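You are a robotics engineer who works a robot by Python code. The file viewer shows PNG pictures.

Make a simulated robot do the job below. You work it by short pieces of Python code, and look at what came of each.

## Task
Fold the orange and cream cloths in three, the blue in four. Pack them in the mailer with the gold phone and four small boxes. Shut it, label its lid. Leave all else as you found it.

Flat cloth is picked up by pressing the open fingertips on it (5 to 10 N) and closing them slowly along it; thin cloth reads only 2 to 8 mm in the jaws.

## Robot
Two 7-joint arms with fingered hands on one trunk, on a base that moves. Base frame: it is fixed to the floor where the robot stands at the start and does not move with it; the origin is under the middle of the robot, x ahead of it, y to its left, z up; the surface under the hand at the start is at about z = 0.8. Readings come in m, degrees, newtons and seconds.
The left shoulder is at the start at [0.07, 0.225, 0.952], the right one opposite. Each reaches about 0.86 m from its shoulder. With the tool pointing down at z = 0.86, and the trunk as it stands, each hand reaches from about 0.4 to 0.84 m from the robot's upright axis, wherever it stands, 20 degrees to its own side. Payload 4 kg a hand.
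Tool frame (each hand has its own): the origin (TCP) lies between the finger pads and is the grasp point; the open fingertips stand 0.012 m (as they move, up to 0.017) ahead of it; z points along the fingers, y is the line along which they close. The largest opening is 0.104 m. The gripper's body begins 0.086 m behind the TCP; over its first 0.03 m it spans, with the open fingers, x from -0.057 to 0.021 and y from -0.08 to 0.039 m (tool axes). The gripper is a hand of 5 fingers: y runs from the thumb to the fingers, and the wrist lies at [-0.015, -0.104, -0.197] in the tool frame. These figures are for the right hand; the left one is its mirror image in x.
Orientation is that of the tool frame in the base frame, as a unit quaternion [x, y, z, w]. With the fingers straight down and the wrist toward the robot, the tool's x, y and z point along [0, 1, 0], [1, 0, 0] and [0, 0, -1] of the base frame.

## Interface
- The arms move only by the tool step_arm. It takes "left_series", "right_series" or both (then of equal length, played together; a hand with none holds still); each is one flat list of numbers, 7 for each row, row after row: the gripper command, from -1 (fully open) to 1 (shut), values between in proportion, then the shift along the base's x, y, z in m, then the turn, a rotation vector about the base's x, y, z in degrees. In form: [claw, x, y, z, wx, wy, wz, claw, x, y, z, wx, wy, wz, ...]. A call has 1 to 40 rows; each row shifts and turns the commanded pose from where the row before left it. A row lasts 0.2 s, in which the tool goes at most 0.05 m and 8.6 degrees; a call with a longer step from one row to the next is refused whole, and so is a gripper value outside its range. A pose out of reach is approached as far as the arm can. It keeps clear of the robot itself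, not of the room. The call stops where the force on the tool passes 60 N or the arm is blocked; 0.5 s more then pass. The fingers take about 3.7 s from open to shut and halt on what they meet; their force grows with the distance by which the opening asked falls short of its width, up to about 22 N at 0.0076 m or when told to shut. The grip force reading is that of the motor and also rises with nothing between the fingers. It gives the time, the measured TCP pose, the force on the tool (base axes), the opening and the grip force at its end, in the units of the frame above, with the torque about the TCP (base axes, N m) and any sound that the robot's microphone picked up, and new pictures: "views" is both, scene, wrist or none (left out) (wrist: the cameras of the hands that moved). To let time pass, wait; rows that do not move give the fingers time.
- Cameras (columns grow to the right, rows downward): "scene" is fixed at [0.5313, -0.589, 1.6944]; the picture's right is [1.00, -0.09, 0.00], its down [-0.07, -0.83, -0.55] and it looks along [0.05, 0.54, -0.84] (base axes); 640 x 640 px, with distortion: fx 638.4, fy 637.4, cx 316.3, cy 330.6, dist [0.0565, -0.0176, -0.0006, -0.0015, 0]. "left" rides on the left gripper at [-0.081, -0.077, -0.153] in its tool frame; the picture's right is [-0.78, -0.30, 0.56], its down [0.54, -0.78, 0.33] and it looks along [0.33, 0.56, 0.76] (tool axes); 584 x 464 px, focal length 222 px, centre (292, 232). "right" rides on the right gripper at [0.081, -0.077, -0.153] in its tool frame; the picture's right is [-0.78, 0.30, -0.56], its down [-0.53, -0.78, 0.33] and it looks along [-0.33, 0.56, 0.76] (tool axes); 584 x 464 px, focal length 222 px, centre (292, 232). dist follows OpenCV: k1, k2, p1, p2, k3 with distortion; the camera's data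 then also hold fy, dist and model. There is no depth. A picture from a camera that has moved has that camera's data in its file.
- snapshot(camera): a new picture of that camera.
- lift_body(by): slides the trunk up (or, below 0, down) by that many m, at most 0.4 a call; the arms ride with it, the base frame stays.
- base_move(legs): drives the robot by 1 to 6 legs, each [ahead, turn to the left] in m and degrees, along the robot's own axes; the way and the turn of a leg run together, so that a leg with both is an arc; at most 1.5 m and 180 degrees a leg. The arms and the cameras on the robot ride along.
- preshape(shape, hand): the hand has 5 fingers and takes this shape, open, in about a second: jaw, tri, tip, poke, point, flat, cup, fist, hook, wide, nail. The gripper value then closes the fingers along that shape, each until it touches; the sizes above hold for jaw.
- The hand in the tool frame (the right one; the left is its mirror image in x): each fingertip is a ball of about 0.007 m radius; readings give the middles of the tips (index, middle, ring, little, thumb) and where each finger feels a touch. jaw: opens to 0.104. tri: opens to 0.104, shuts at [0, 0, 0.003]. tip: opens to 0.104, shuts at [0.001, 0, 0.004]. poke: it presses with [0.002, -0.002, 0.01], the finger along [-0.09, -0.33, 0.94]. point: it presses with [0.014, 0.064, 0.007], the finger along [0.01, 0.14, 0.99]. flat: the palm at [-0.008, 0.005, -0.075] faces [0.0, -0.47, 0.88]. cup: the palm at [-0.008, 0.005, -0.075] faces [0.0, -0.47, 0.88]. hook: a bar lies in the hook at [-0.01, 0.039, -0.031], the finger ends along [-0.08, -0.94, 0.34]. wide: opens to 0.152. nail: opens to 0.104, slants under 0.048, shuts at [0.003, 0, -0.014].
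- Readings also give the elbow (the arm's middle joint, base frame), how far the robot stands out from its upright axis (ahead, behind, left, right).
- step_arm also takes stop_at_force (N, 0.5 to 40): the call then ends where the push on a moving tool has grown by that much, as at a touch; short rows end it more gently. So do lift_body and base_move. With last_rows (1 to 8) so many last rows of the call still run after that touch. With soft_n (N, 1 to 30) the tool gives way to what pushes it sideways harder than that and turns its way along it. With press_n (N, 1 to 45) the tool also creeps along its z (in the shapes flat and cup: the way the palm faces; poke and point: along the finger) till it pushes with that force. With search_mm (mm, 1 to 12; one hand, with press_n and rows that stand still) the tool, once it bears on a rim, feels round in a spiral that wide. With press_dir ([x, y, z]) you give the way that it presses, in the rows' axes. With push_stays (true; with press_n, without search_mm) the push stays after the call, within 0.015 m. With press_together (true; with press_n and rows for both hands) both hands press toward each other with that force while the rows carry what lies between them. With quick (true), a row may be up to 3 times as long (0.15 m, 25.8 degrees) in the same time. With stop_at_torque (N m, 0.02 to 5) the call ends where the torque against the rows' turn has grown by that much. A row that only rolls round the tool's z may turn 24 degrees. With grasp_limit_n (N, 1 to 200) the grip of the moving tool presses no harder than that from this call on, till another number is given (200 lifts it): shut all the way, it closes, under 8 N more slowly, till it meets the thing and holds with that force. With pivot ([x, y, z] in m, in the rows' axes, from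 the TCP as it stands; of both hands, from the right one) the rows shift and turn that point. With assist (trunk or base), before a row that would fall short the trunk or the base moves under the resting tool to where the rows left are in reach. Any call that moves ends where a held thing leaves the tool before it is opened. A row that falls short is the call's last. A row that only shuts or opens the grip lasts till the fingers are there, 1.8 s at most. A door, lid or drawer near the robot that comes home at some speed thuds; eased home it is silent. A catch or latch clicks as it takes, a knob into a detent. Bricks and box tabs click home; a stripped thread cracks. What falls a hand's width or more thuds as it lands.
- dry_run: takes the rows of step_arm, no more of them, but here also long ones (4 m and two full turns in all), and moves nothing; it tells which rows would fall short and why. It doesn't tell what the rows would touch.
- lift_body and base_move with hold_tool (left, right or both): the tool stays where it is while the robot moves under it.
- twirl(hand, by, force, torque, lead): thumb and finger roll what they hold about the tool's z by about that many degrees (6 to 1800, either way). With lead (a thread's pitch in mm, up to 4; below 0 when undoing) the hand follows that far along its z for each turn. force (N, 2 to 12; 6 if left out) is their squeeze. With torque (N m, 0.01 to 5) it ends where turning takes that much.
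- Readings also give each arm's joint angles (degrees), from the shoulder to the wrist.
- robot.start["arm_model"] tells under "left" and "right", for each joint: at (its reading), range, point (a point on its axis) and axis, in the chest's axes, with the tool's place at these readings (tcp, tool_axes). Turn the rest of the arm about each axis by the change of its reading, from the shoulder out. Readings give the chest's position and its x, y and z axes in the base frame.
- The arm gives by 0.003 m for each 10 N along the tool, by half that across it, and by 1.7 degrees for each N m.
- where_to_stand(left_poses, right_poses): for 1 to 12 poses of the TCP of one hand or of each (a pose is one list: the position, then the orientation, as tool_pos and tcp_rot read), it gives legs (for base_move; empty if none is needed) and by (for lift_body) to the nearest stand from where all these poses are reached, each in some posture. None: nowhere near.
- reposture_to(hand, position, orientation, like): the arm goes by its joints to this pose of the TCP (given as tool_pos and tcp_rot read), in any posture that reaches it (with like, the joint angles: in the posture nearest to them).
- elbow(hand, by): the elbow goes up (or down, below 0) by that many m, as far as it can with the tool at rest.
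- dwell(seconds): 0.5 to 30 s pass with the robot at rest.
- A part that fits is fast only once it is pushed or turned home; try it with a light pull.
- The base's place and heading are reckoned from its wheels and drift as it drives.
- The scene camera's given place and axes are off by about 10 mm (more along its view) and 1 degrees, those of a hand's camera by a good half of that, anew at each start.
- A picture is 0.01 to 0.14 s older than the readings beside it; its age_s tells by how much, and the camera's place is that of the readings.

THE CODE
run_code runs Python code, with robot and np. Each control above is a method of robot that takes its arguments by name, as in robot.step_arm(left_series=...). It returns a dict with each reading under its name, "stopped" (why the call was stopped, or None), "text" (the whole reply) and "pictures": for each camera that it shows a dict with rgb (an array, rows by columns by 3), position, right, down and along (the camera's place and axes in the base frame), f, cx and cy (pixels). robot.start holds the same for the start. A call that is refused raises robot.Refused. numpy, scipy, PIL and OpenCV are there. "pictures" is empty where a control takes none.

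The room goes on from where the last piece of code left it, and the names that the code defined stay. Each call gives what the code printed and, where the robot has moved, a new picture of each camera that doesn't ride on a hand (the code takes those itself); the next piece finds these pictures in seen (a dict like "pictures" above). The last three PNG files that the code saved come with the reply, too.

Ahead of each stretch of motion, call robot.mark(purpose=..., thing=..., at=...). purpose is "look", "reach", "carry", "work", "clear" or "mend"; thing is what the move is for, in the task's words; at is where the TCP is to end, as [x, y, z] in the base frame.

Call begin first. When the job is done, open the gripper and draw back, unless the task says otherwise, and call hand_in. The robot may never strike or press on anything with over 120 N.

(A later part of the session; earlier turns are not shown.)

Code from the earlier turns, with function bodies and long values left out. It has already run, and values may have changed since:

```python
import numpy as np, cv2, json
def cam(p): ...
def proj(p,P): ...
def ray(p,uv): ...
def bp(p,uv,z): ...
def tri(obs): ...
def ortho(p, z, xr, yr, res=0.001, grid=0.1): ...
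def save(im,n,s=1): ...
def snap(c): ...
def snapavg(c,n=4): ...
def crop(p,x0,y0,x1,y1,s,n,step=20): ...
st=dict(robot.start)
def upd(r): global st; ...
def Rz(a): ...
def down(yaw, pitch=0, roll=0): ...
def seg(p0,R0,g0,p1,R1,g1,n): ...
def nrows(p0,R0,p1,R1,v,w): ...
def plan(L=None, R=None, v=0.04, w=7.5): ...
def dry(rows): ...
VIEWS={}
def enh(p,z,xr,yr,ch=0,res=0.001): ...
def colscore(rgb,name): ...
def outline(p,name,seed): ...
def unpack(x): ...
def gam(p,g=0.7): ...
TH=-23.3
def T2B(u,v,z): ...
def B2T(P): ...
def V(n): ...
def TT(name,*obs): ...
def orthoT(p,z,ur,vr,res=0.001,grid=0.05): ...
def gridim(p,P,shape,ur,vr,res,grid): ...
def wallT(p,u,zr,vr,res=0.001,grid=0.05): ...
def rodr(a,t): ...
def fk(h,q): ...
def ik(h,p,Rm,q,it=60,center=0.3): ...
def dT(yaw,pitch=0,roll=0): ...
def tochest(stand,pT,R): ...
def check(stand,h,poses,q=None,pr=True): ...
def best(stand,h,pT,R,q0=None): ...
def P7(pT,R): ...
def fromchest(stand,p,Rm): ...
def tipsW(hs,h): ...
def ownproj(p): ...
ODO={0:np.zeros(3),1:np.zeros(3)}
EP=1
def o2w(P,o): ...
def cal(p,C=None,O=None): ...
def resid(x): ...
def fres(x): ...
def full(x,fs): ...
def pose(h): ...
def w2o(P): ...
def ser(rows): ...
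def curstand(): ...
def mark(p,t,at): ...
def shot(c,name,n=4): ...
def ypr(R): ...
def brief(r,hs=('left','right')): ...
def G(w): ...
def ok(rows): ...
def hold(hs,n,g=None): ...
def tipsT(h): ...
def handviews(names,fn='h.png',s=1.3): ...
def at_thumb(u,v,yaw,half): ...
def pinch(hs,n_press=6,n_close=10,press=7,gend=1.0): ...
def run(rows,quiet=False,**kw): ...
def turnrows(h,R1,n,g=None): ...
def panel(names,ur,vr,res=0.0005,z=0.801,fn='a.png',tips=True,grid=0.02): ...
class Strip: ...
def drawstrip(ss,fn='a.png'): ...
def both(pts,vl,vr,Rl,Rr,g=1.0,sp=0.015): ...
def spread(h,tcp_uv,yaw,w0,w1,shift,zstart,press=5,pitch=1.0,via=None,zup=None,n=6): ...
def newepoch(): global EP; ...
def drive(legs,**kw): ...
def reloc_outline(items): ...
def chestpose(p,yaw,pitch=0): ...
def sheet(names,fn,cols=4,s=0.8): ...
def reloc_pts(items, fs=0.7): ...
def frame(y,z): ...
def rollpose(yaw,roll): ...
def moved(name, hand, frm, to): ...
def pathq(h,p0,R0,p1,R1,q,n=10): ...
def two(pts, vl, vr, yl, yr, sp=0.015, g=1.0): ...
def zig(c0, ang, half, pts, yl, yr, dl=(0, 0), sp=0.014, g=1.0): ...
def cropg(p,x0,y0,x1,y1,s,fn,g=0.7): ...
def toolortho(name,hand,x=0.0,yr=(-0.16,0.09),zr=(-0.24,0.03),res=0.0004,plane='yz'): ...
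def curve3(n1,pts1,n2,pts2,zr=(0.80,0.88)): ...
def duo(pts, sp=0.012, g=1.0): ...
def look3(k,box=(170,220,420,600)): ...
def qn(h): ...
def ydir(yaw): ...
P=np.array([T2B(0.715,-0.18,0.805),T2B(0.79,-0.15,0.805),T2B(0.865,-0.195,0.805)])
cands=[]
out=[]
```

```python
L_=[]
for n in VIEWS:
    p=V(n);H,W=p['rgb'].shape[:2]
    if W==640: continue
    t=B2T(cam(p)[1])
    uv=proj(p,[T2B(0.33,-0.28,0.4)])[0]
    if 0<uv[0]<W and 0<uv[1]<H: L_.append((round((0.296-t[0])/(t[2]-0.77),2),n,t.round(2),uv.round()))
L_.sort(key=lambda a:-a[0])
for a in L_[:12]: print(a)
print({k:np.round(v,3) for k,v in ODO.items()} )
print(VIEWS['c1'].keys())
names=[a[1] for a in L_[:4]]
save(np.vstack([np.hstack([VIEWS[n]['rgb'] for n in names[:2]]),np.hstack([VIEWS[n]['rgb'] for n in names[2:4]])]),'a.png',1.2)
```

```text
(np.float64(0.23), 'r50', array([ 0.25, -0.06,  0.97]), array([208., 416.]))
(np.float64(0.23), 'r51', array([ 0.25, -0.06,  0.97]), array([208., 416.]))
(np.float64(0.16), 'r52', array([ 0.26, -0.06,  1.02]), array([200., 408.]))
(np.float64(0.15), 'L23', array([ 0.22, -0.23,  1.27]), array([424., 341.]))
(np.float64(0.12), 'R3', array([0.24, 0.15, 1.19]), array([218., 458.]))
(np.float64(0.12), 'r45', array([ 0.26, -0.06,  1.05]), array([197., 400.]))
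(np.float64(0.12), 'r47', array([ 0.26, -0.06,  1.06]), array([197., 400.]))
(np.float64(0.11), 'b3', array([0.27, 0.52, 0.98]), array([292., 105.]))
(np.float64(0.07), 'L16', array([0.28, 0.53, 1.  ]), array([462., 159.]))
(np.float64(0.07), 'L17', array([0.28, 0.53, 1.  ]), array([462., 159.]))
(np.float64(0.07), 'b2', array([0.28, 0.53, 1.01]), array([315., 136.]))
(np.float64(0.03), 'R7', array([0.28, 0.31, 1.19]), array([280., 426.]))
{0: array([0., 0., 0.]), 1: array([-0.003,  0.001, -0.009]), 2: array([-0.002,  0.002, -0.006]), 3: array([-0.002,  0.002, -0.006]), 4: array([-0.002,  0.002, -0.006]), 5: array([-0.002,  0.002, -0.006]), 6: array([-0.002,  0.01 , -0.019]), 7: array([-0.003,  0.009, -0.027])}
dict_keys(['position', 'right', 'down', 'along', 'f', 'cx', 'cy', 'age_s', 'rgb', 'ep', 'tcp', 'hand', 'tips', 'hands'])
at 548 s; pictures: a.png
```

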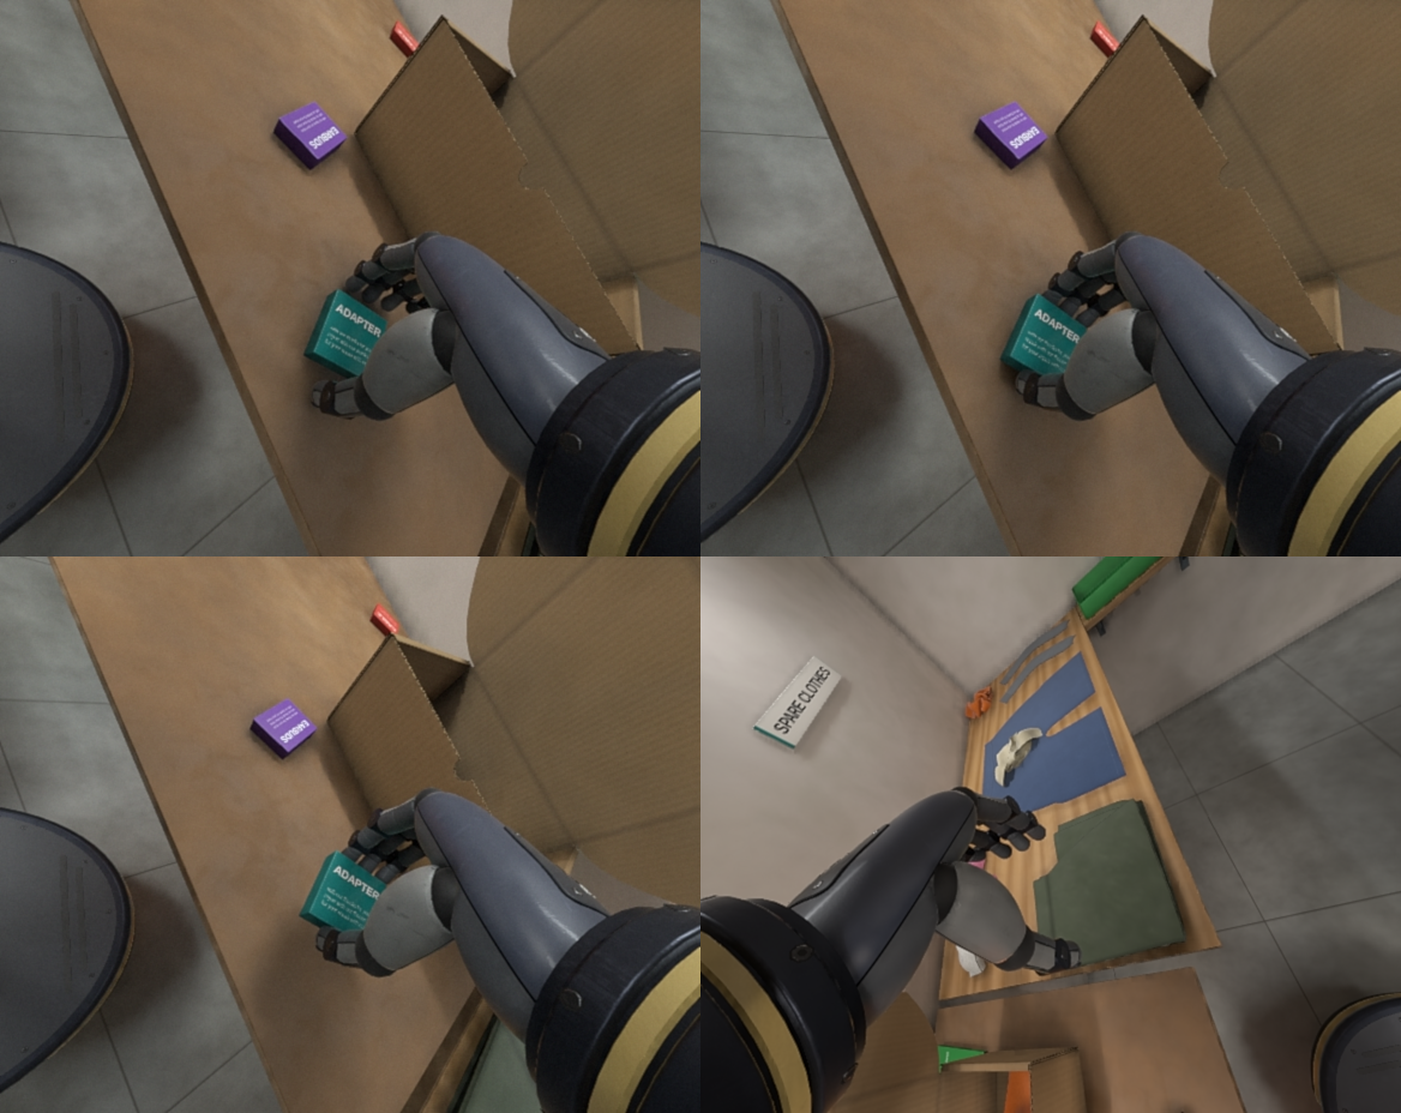

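```python
def bpv(n,uv,v):
    t,d=ray(V(n),np.array([uv]));t=B2T(t);d=B2T(d[0]);return t+d*(v-t[1])/d[1]
for uv in [(62,160),(78,200),(82,230),(72,262),(45,290),(20,308)]: print(uv,[bpv('s61',uv,v).round(3) for v in (0.15,0.09,0.03)])
# wing outline from r56 on the lid plane
def bpu(n,uv,u):
    t,d=ray(V(n),np.array([uv]));t=B2T(t);d=B2T(d[0]);return t+d*(u-t[0])/d[0]
cropg(VIEWS['r61'],330,0,584,260,4,'a.png',0.8)
w=wallT(V('r61'),0.688,(0.88,1.22),(-0.33,0.0),0.0005,0.02);save(w,'b.png',1)
```

```text
(62, 160) [array([0.217, 0.15 , 1.137]), array([0.279, 0.09 , 1.206]), array([0.341, 0.03 , 1.275])]
(78, 200) [array([0.212, 0.15 , 1.068]), array([0.275, 0.09 , 1.145]), array([0.338, 0.03 , 1.223])]
(82, 230) [array([0.194, 0.15 , 1.003]), array([0.259, 0.09 , 1.088]), array([0.324, 0.03 , 1.174])]
(72, 262) [array([0.144, 0.15 , 0.912]), array([0.215, 0.09 , 1.01 ]), array([0.286, 0.03 , 1.107])]
(45, 290) [array([0.049, 0.15 , 0.801]), array([0.133, 0.09 , 0.912]), array([0.216, 0.03 , 1.023])]
(20, 308) [array([-0.043,  0.15 ,  0.708]), array([0.052, 0.09 , 0.831]), array([0.147, 0.03 , 0.953])]
at 548 s; pictures: a.png, b.png
```

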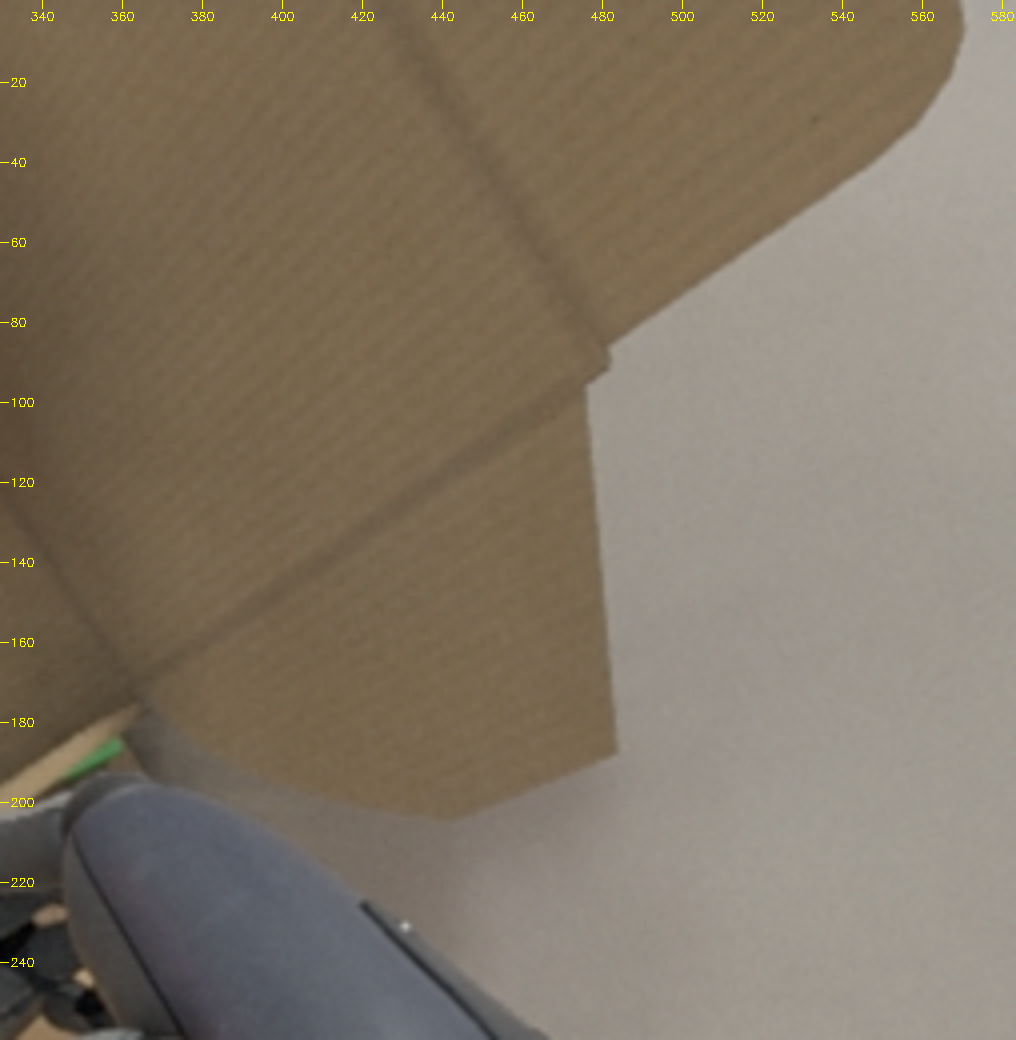

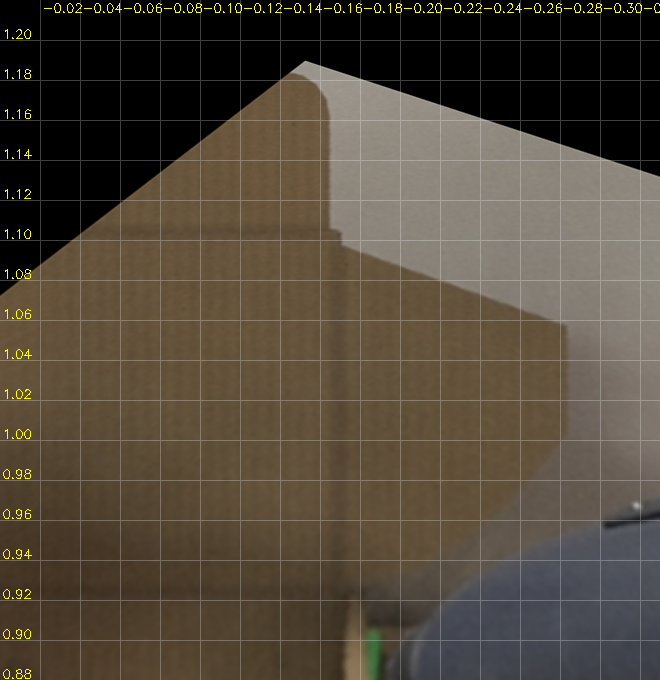

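```python
def segd(a,b,p):
    t=np.clip((p-a)@(b-a)/((b-a)@(b-a)),0,1);return np.linalg.norm(a+t*(b-a)-p)
WING=[np.array([0.688,v,z]) for v,z in [(-0.283,1.0),(-0.283,1.03),(-0.283,1.057),(-0.26,0.977),(-0.23,1.077),(-0.17,1.1),(-0.165,1.17)]]
def armpts(S,h,pT,R,q):
    p,Rm=tochest(S,pT,R);q,err,mg,P=ik(h,p,Rm,q,it=40)
    toT=lambda a:B2T(Rz(S[2]+TH).apply(a)+T2B(S[0],S[1],S[3]))
    return q,(mg.min() if err<0.002 else -err*1000),toT(P[3]),toT(P[5])
path=[((0.55,-0.47,0.96),dT(45,0)),((0.70,-0.42,0.92),dT(70,0)),((0.81,-0.36,0.89),dT(86,0)),((0.812,-0.25,0.86),dT(85,1)),((0.812,-0.151,0.85),dT(85,1)),((0.812,-0.151,0.812),dT(85,1))]
for S in [(0.165,-0.14,14,1.095),(0.15,-0.13,18,1.095),(0.16,-0.10,18,1.095),(0.14,-0.16,15,1.095)]:
    q=qn('right');print(S)
    for pT,R in path:
        q,m,e,w=armpts(S,'right',pT,R,q);print('  ',pT,'m %.0f'%m,e.round(2),w.round(2),'clr %.3f'%min(segd(e,w,p) for p in WING),np.degrees(q).round())
check((0.165,-0.14,14,1.095),'right',[((0.55,-0.35,0.98),dT(40,0)),((0.58,-0.1,0.98),dT(8,0)),((0.603,-0.016,0.855),dT(2,1))],qn('right'))
```

```text
(0.165, -0.14, 14, 1.095)
   (0.55, -0.47, 0.96) m 12 [ 0.2  -0.66  1.09] [ 0.49 -0.55  1.16] clr 0.353 [ 94. 122. -79. 132. 112. -68. -22.]
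   (0.7, -0.42, 0.92) m 41 [ 0.4  -0.65  1.1 ] [ 0.68 -0.52  1.12] clr 0.248 [ 87.  88. -83. 103. 116. -67. -46.]
   (0.81, -0.36, 0.89) m 39 [ 0.53 -0.57  1.07] [ 0.82 -0.47  1.09] clr 0.217 [ 82.  61. -79.  71. 118. -76. -66.]
   (0.812, -0.25, 0.86) m 48 [ 0.56 -0.53  1.05] [ 0.82 -0.36  1.06] clr 0.134 [ 78.  51. -77.  75. 112. -67. -54.]
   (0.812, -0.151, 0.85) m 52 [ 0.59 -0.47  1.04] [ 0.82 -0.26  1.05] clr 0.071 [ 77.  40. -77.  73. 105. -63. -45.]
   (0.812, -0.151, 0.812) m 54 [ 0.58 -0.46  1.02] [ 0.82 -0.26  1.01] clr 0.069 [ 73.  39. -76.  71. 103. -61. -48.]
(0.15, -0.13, 18, 1.095)
   (0.55, -0.47, 0.96) m 15 [ 0.2  -0.64  1.08] [ 0.49 -0.55  1.16] clr 0.353 [ 96. 127. -80. 129. 112. -70. -25.]
   (0.7, -0.42, 0.92) m 44 [ 0.39 -0.64  1.1 ] [ 0.68 -0.52  1.12] clr 0.248 [ 89.  93. -85. 100. 118. -68. -49.]
   (0.81, -0.36, 0.89) m 38 [ 0.52 -0.56  1.08] [ 0.82 -0.47  1.09] clr 0.214 [ 83.  66. -80.  69. 120. -77. -69.]
   (0.812, -0.25, 0.86) m 48 [ 0.55 -0.52  1.06] [ 0.82 -0.36  1.06] clr 0.131 [ 77.  57. -77.  74. 114. -67. -57.]
   (0.812, -0.151, 0.85) m 52 [ 0.58 -0.46  1.04] [ 0.82 -0.26  1.05] clr 0.068 [ 77.  46. -77.  73. 107. -63. -47.]
   (0.812, -0.151, 0.812) m 54 [ 0.58 -0.46  1.02] [ 0.82 -0.26  1.01] clr 0.066 [ 72.  45. -75.  72. 105. -61. -50.]
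(0.16, -0.1, 18, 1.095)
   (0.55, -0.47, 0.96) m 17 [ 0.19 -0.61  1.07] [ 0.49 -0.55  1.16] clr 0.353 [ 97. 130. -80. 125. 114. -74. -31.]
   (0.7, -0.42, 0.92) m 44 [ 0.38 -0.61  1.1 ] [ 0.68 -0.52  1.12] clr 0.248 [ 91.  96. -87.  99. 120. -70. -54.]
   (0.81, -0.36, 0.89) m 37 [ 0.52 -0.54  1.08] [ 0.82 -0.47  1.09] clr 0.210 [ 83.  70. -82.  69. 122. -78. -72.]
   (0.812, -0.25, 0.86) m 47 [ 0.54 -0.51  1.06] [ 0.82 -0.36  1.06] clr 0.129 [ 77.  62. -78.  77. 116. -68. -59.]
   (0.812, -0.151, 0.85) m 52 [ 0.58 -0.46  1.05] [ 0.82 -0.26  1.05] clr 0.066 [ 76.  51. -77.  77. 108. -63. -48.]
   (0.812, -0.151, 0.812) m 54 [ 0.58 -0.45  1.02] [ 0.82 -0.26  1.01] clr 0.065 [ 71.  50. -74.  76. 106. -61. -51.]
(0.14, -0.16, 15, 1.095)
   (0.55, -0.47, 0.96) m 13 [ 0.21 -0.69  1.09] [ 0.49 -0.55  1.16] clr 0.353 [ 92. 118. -78. 131. 109. -66. -17.]
   (0.7, -0.42, 0.92) m 45 [ 0.4  -0.66  1.09] [ 0.68 -0.52  1.12] clr 0.248 [ 85.  84. -81.  99. 115. -66. -44.]
   (0.81, -0.36, 0.89) m 38 [ 0.52 -0.56  1.07] [ 0.82 -0.47  1.09] clr 0.216 [ 82.  57. -78.  65. 117. -77. -67.]
   (0.812, -0.25, 0.86) m 47 [ 0.55 -0.52  1.05] [ 0.82 -0.36  1.06] clr 0.132 [ 78.  47. -76.  68. 111. -68. -56.]
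   (0.812, -0.151, 0.85) m 51 [ 0.58 -0.46  1.04] [ 0.82 -0.26  1.05] clr 0.065 [ 78.  35. -76.  64. 105. -64. -48.]
   (0.812, -0.151, 0.812) m 53 [ 0.57 -0.45  1.02] [ 0.82 -0.26  1.01] clr 0.063 [ 73.  34. -75.  63. 104. -62. -51.]
right [ 0.55 -0.35  0.98] m -22 j4 q [ 96. 104. -72. 144.  98. -69.  19.] elb [ 0.3  -0.67  1.09] wr [ 0.49 -0.44  1.18] wr_c [ 0.24 -0.36  0.09]
right [ 0.58 -0.1   0.98] m 12 j4 q [ 119.   29. -100.  132.   77.  -88.  109.] elb [ 0.58 -0.42  1.24] wr [ 0.48 -0.13  1.18] wr_c [ 0.31 -0.07  0.08]
right [ 0.603 -0.016  0.855] m 28 j4 q [ 104.   10. -111.  116.   61.  -87.  123.] elb [ 0.61 -0.3   1.17] wr [ 0.5  -0.03  1.05] wr_c [ 0.35  0.02 -0.04]
at 548 s; pictures: none, as the robot has not moved
```

```python
mark('reach','screen guard box',T2B(0.812,-0.151,0.812))
rows=plan(L=[(T2B(0.50,0.20,1.14),dT(-20,20),G(0.05),0.045),(T2B(0.50,0.22,1.25),dT(-20,38),None,0.045)],R=[(T2B(0.41,-0.21,0.965),dT(35,1),G(0.09)),(T2B(0.42,-0.21,0.97),dT(42,1),G(0.1))])
if ok(rows):
    r=run(rows)
    S0=curstand();tgt=np.array([0.145,-0.13]);d=tgt-np.array(S0[:2]);a=np.degrees(np.arctan2(d[1],d[0]))
    print(a,np.linalg.norm(d))
    r=drive([[0,a-S0[2]],[float(np.linalg.norm(d)),0],[0,36]])
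    brief(r)
```

```text
t 550.3 stopped: None
  left uvz [0.5007 0.2194 1.2505] ypr [-20.4  37.8   0.1] F [-3.1 -1.  -3.2] w 0.0498 gf 0.0 J [139  64 -86 127  73 -74  61] elb [0.28 0.58 1.21]
  right uvz [ 0.4203 -0.2102  0.9697] ypr [42.3  1.1  0.1] F [-1.8 -0.3 -1.9] w 0.0981 gf 0.0 J [ 93  70 -79 114 103 -64 -10] elb [ 0.08 -0.44  1.1 ]
  | stops so far: 1
-59.66121283068484 0.287026002120114
t 565.5 stopped: None
  | stops so far: 1
stand [  0.154  -0.131 -22.972   1.09 ]
t 565.5 stopped: None
  left uvz [ 0.6646 -0.1233  1.2498] ypr [-30.4  37.6   0. ] F [-2.  -2.1 -1.1] w 0.0498 gf 0.0 J [138  64 -86 127  72 -75  61] elb [0.52 0.27 1.21]
  right uvz [ 0.5067 -0.5302  0.9699] ypr [31.5  1.  -0.1] F [-0.9  0.7  0.9] w 0.0984 gf 0.1 J [ 93  70 -79 114 103 -64 -10] elb [ 0.13 -0.7   1.1 ]
  | stops so far: 1
at 566 s; pictures: scene
```

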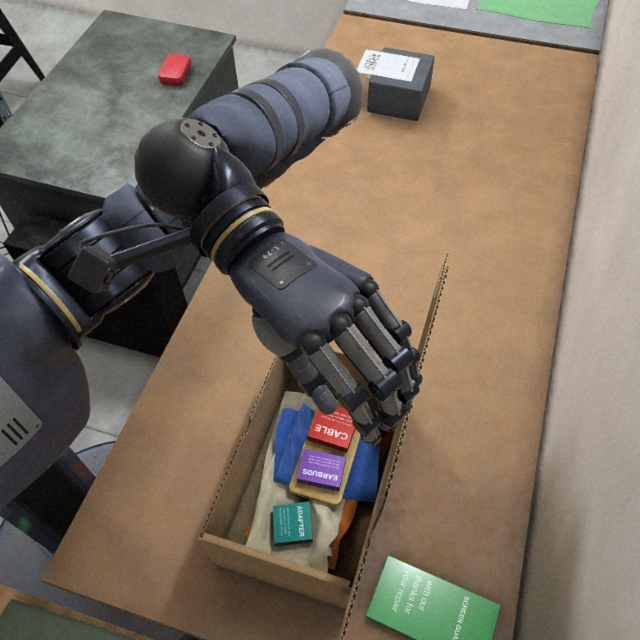

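```python
r=drive([[0,38]],hold_tool='right');brief(r)
shot('scene','s62');shot('left','l62');shot('right','r62')
handviews(['l62','r62'],'b.png',1.4)
a=np.hstack([VIEWS[n]['rgb'][230:640,180:480] for n in ('s61','s62')]);save(a,'a.png',2)
```

```text
t 571.7 stopped: None
  | stops so far: 1
stand [ 0.154 -0.131 14.228  1.09 ]
t 571.7 stopped: None
  left uvz [0.5577 0.1814 1.2499] ypr [ 6.4 37.6  0.1] F [-1.7 -1.8 -3. ] w 0.0498 gf 0.0 J [138  64 -85 127  72 -75  61] elb [0.2  0.41 1.21]
  right uvz [ 0.4988 -0.5366  0.9697] ypr [30.5  1.3  0.1] F [1.3 1.8 1.1] w 0.0984 gf 0.0 J [ 98 136 -76 129 113 -73 -23] elb [ 0.12 -0.62  1.07]
  | stops so far: 1
at 572 s; pictures: scene, b.png, a.png
```

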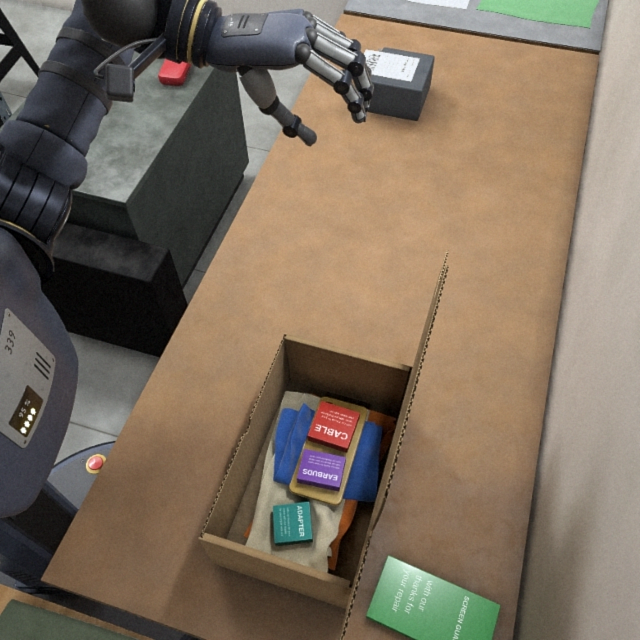

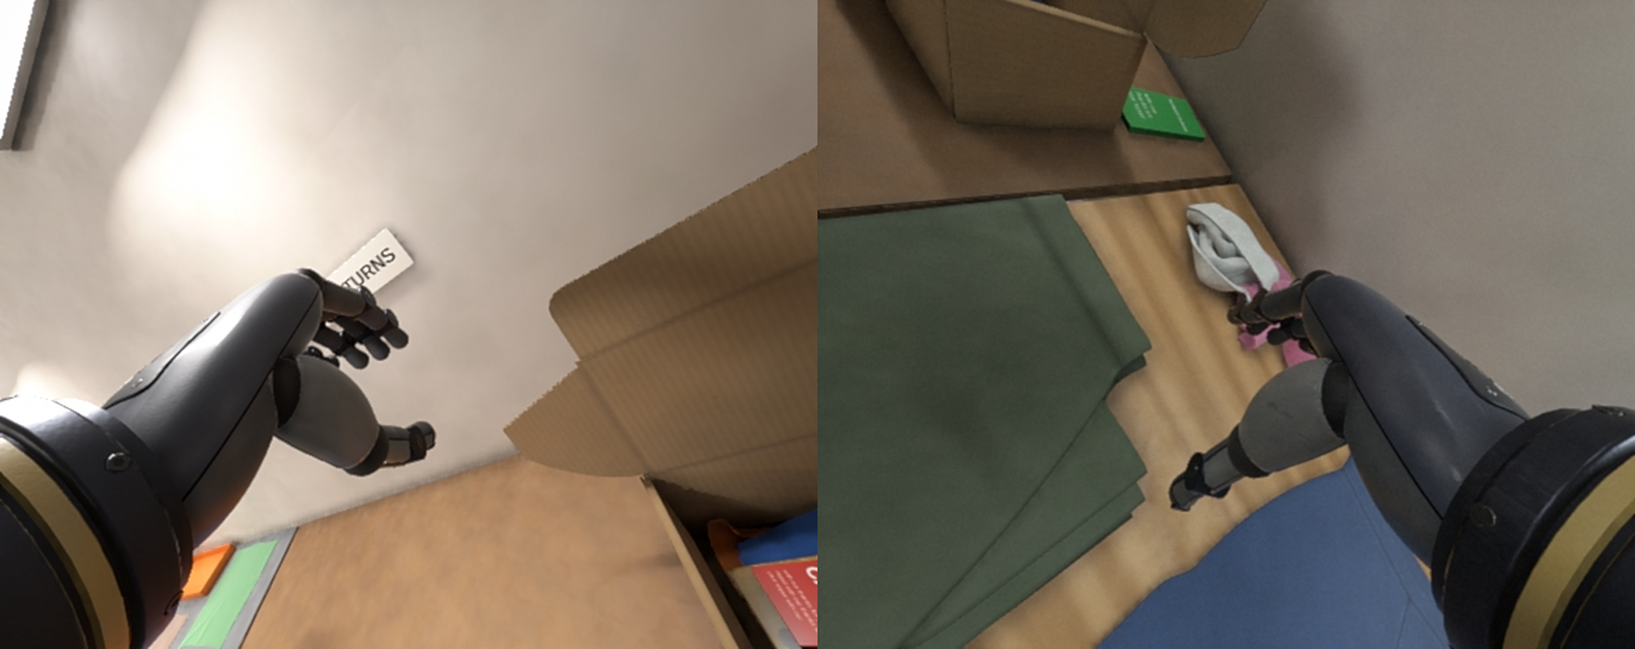

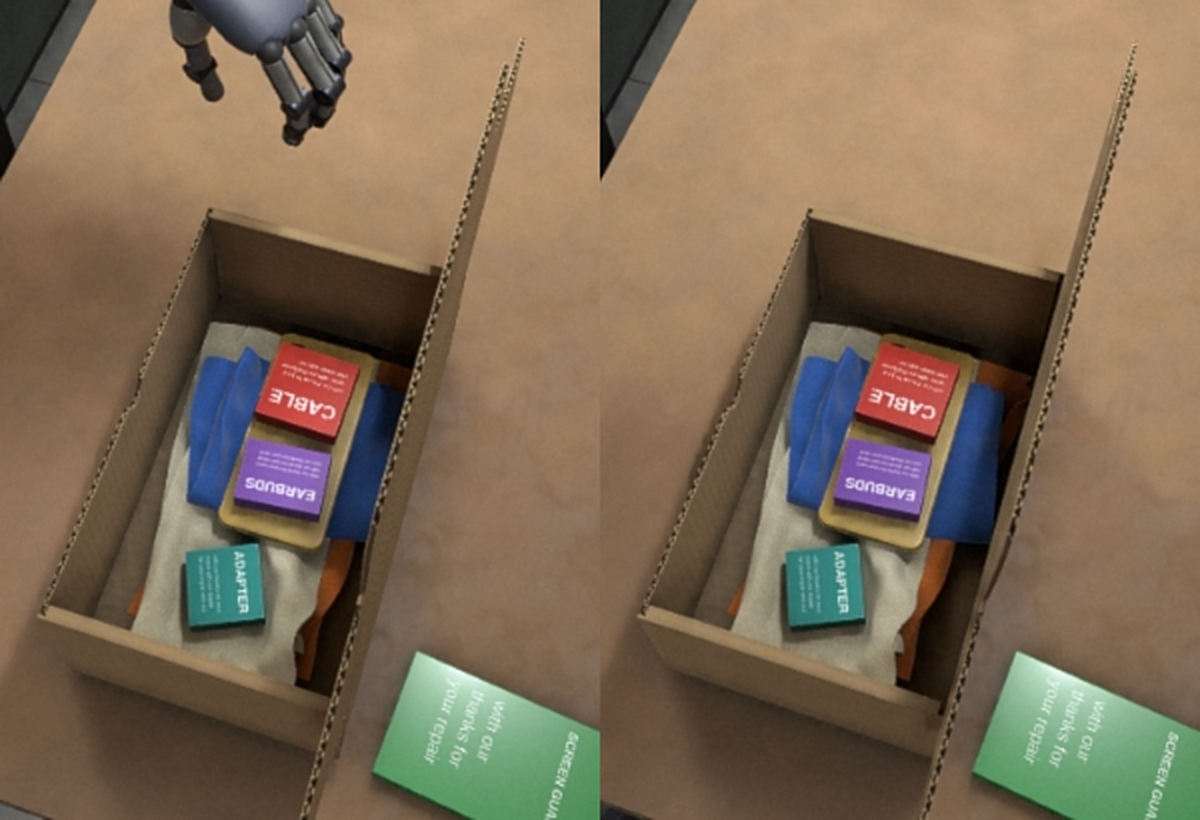

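```python
cropg(VIEWS['r62'],70,0,330,150,5,'a.png',0.7)
cropg(VIEWS['l62'],340,180,584,464,4,'b.png',0.8)
cropg(VIEWS['s62'],180,480,520,640,4,'c.png',0.8)
```

```text
at 572 s; pictures: a.png, b.png, c.png
```

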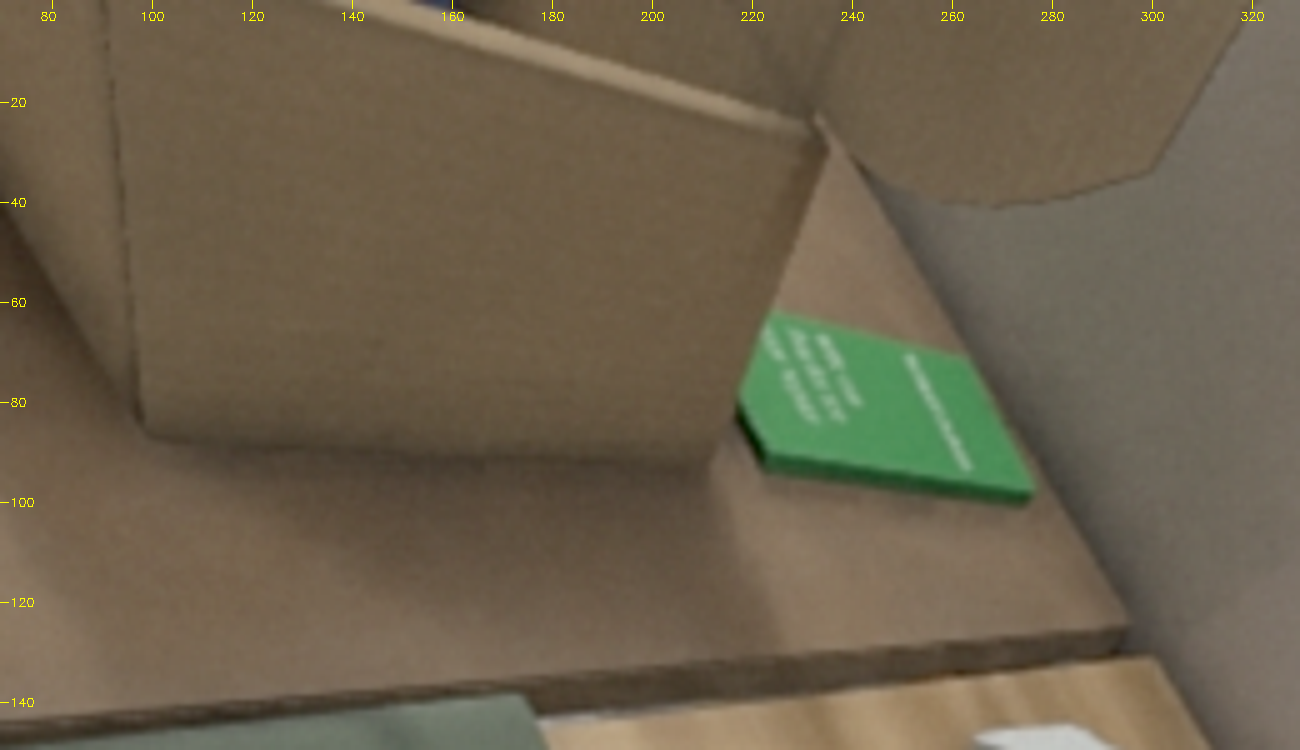

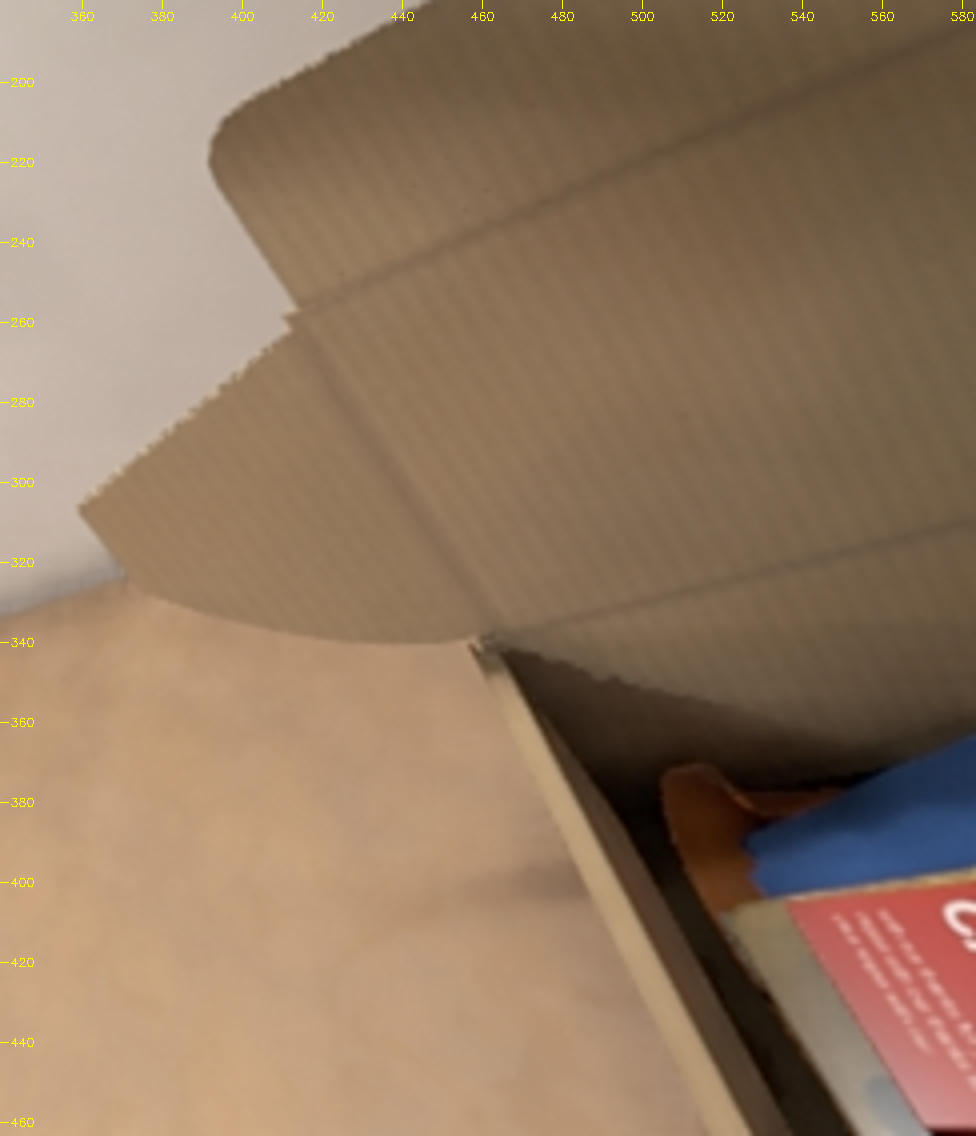

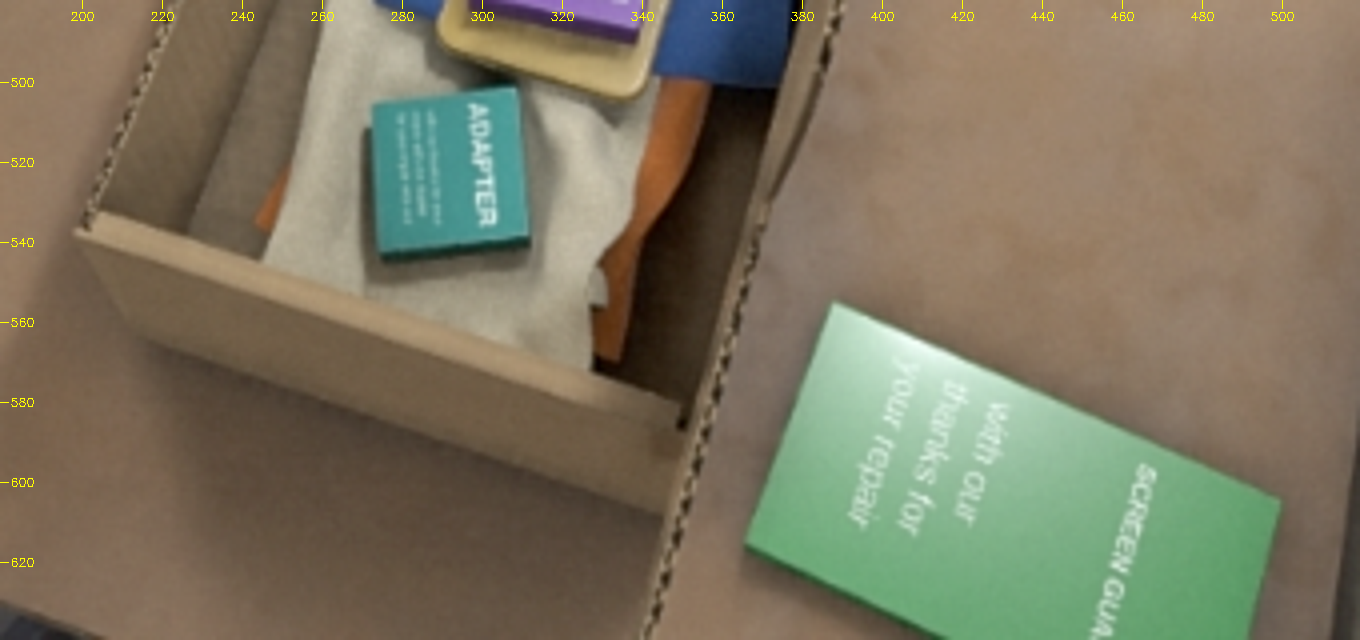

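```python
reloc_pts([('mailer FR bottom',0.7998,[('s62',(213.5,562)),('r62',(98.5,86.5))]),
           ('guard NR',None,[('s62',(365.7,615)),('r62',(222.5,90))]),
           ('guard FL',0.807,[('s62',(499.7,604.7)),('r62',(263.5,70.5))]),
           ('wing tip L',None,[('s62',(447,251.5)),('l62',(359,306))]),
           ('cable FL',None,[('s62',(360,413.5)),('l62',(536,404.5))])])
for n,uv in (('r62',(276,98)),('r62',(222.5,90)),('r62',(263.5,70.5))): print(B2T(bp(V(n),np.array([uv]),0.807)[0]))
print(bpu('r62',(300,34),0.692),bpu('r62',(233,22),0.688))
```

```text
odo [-0.0028  0.0093 -0.0274] -> [-0.0036  0.0141 -0.0331] rms 0.41 max 1.76
  mailer FR bottom [ 0.5029 -0.1787  0.8   ]
  guard NR [ 0.7131 -0.1801  0.8063]
  guard FL [ 0.8707 -0.1158  0.8072]
  wing tip L [0.6958 0.215  1.0604]
  cable FL [0.6325 0.07   0.8392]
[ 0.15  -0.128 13.906  1.09 ]
[ 0.8616 -0.1969  0.807 ]
[ 0.7121 -0.1806  0.807 ]
[ 0.8788 -0.1136  0.807 ]
[ 0.692  -0.2843  1.003 ] [ 0.688  -0.173   0.9277]
at 572 s; pictures: none, as the robot has not moved
```

```python
rows=plan(R=[(T2B(0.68,-0.45,0.935),dT(66,1),G(0.1),0.04),(T2B(0.805,-0.375,0.90),dT(86,1),None,0.035),(T2B(0.813,-0.27,0.868),dT(85,1),None,0.03)])
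print(len(rows['right']))
if ok(rows):
    r=run(rows)
    shot('scene','s63');shot('right','r63')
    save(VIEWS['r63']['rgb'],'b.png',2)
    a=orthoT(V('r63'),0.807,(0.68,0.91),(-0.24,-0.05),0.0003,0.02);save(a,'c.png',1)
```

```text
15
t 575.3 stopped: None
  right uvz [ 0.8131 -0.2701  0.8677] ypr [85.1  0.9 -0.2] F [ 0.1 -2.9  1.1] w 0.0984 gf 0.0 J [ 87  52 -90  69 122 -66 -62] elb [ 0.54 -0.52  1.08]
  | stops so far: 1
at 575 s; pictures: scene, b.png, c.png
```

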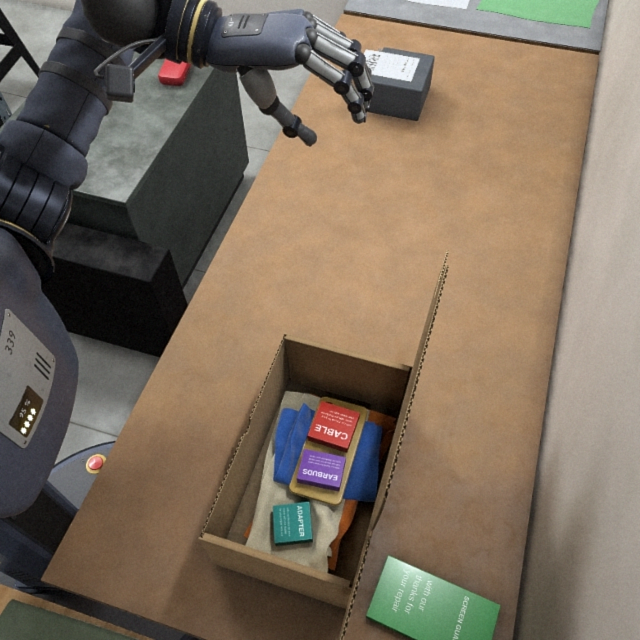

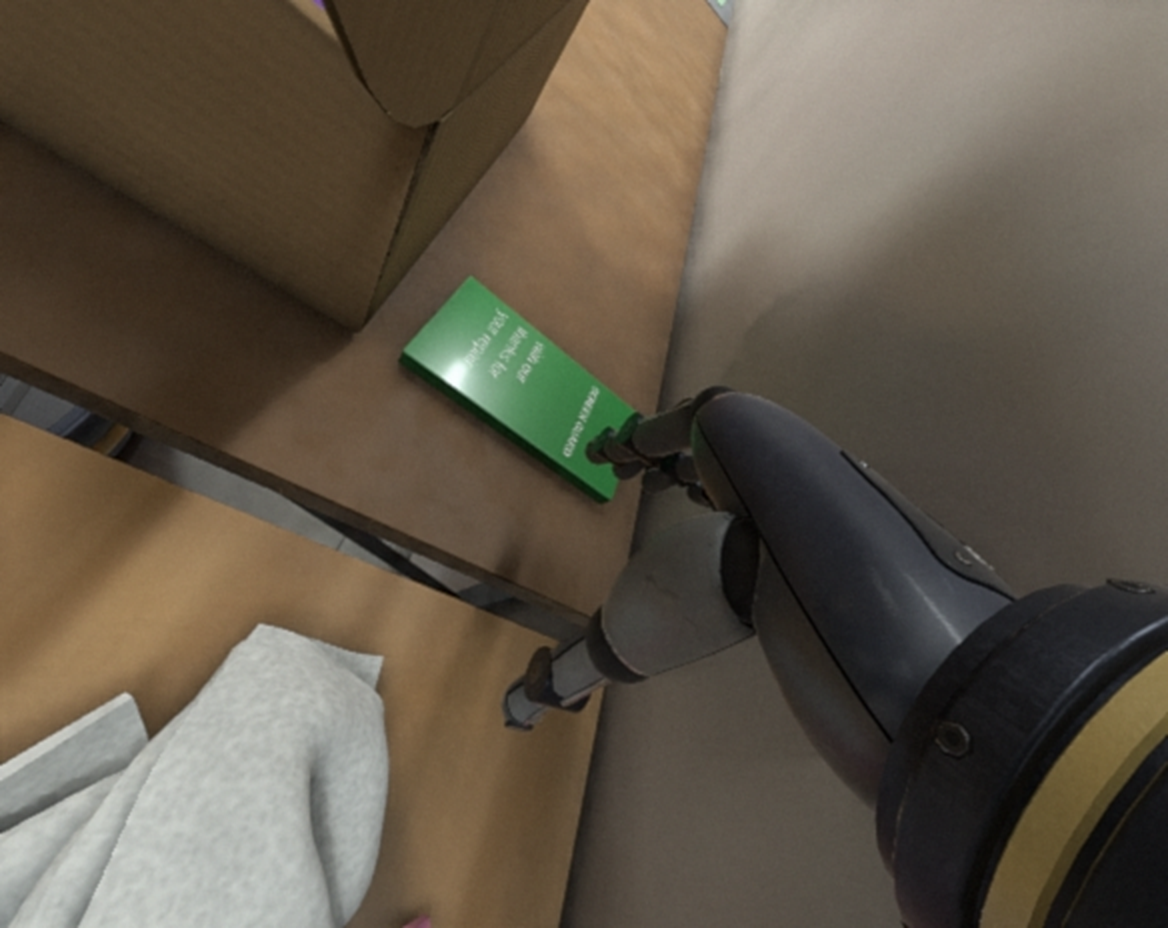

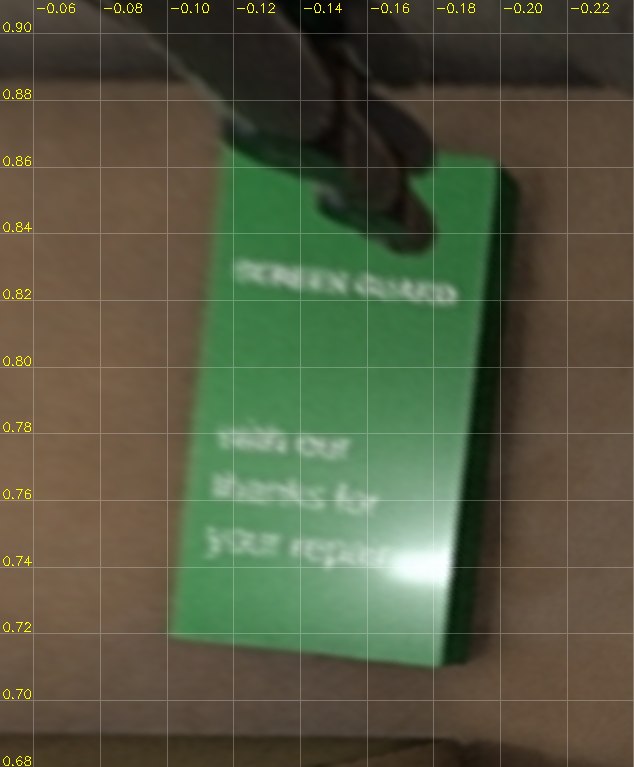

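```python
rows=plan(R=[(T2B(0.813,-0.17,0.85),dT(84,1.2),G(0.102),0.025),(T2B(0.813,-0.1525,0.835),dT(84,1.2),None,0.012),(T2B(0.813,-0.1525,0.8145),dT(84,1.2),None,0.009)])
if ok(rows):
    r=run(rows)
    e=B2T(o2w(np.array(r['right_elbow']),ODO[EP]));w=B2T(pose('right')[0]+pose('right')[1].apply([-0.015,-0.104,-0.197]));print('clr',min(segd(e,w,p) for p in WING))
    shot('scene','s64');shot('right','r64')
    save(VIEWS['r64']['rgb'],'b.png',1.6);print(tipsT('right'))
```

```text
t 577.6 stopped: None
  right uvz [ 0.8129 -0.152   0.815 ] ypr [84.1  1.3  0.2] F [ 0.7 -0.9  0.8] w 0.1 gf 0.1 J [ 84  39 -94  67 119 -55 -54] elb [ 0.58 -0.45  1.06]
  | stops so far: 1
clr 0.0635894570001034
[[ 0.8126 -0.098   0.811 ]
 [ 0.8293 -0.0949  0.8127]
 [ 0.8473 -0.097   0.8162]
 [ 0.8611 -0.1014  0.8356]
 [ 0.8063 -0.2112  0.8118]]
at 578 s; pictures: scene, b.png
```

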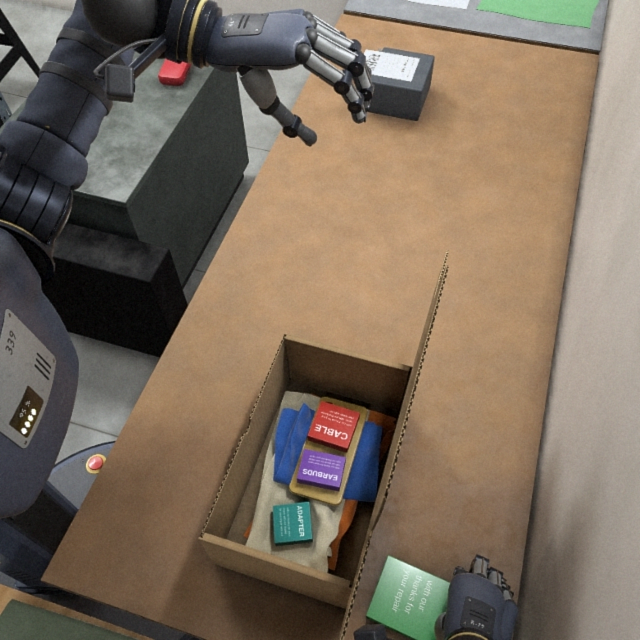

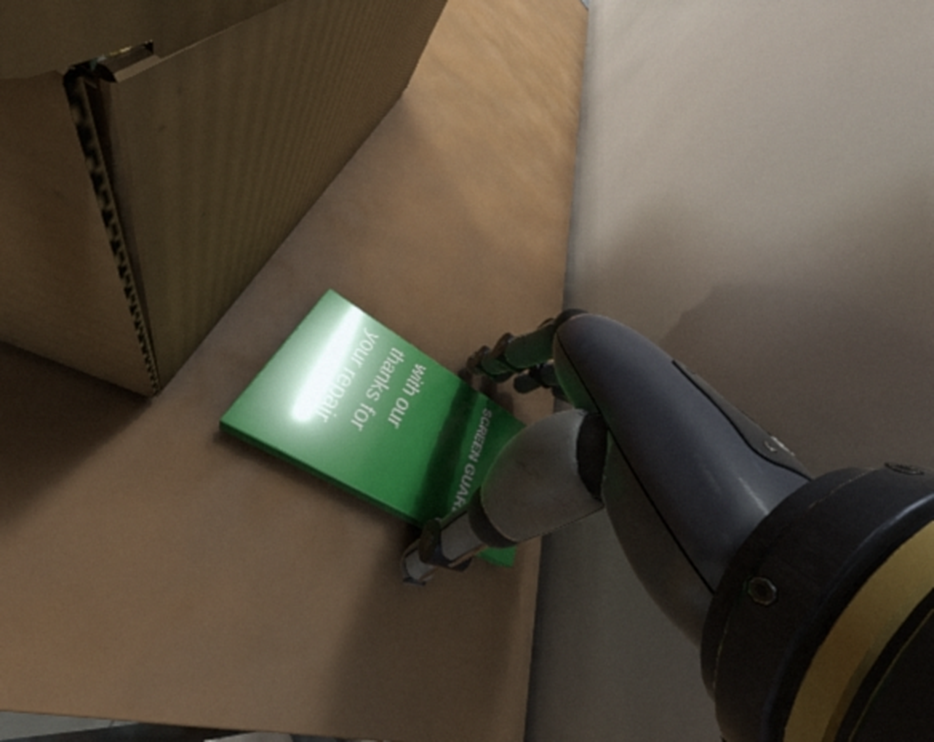

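```python
r=run(hold(['right'],3),True,press_n=4)
print(tipsT('right')[:,2])
r=run(hold(['right'],2,1.0),press_n=3,grasp_limit_n=9)
print(tipsT('right')[:,2])
mark('carry','screen guard box',T2B(0.603,-0.016,0.856))
p=B2T(pose('right')[0])
r=run(plan(R=[(T2B(p[0],p[1],0.822),dT(84,1.2),1.0,0.005),(T2B(p[0],p[1]-0.01,0.835),dT(84,1.2),1.0,0.01)]))
shot('scene','s65');shot('right','r65')
handviews(['r64','r65'],'b.png',1.3)
```

```text
[0.8071 0.8088 0.8123 0.8317 0.8079]
t 580.8 stopped: None
  right uvz [ 0.8131 -0.1523  0.812 ] ypr [84.1  1.   0.2] F [ 0.8 -1.8  3. ] w 0.0832 gf 9.0 J [ 83  39 -94  67 119 -55 -54] elb [ 0.58 -0.45  1.06]
  | left_mean force: [-1.22, -1.35, -2.27]
  | right_mean force: [0.14, -2.13, 3.53]
  | right_touch: [-, [-0.0113, 0.0392, 0.0043], [-0.0283, 0.0372, 0.0], -, [0.0017, -0.0434, 0.0054]]
  | stops so far: 1
[0.8075 0.8083 0.8126 0.8312 0.8075]
t 582.0 stopped: None
  right uvz [ 0.8131 -0.1623  0.8338] ypr [84.1  1.4 -0.3] F [-0.5 -0.1 -1.9] w 0.0804 gf 9.1 J [ 85  41 -93  69 118 -56 -53] elb [ 0.57 -0.46  1.07]
  | right_touch: [-, [-0.0111, 0.0388, 0.0041], [-0.0269, 0.0394, 0.0003], -, [0.0009, -0.0399, 0.0031]]
  | stops so far: 1
at 582 s; pictures: scene, b.png
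```

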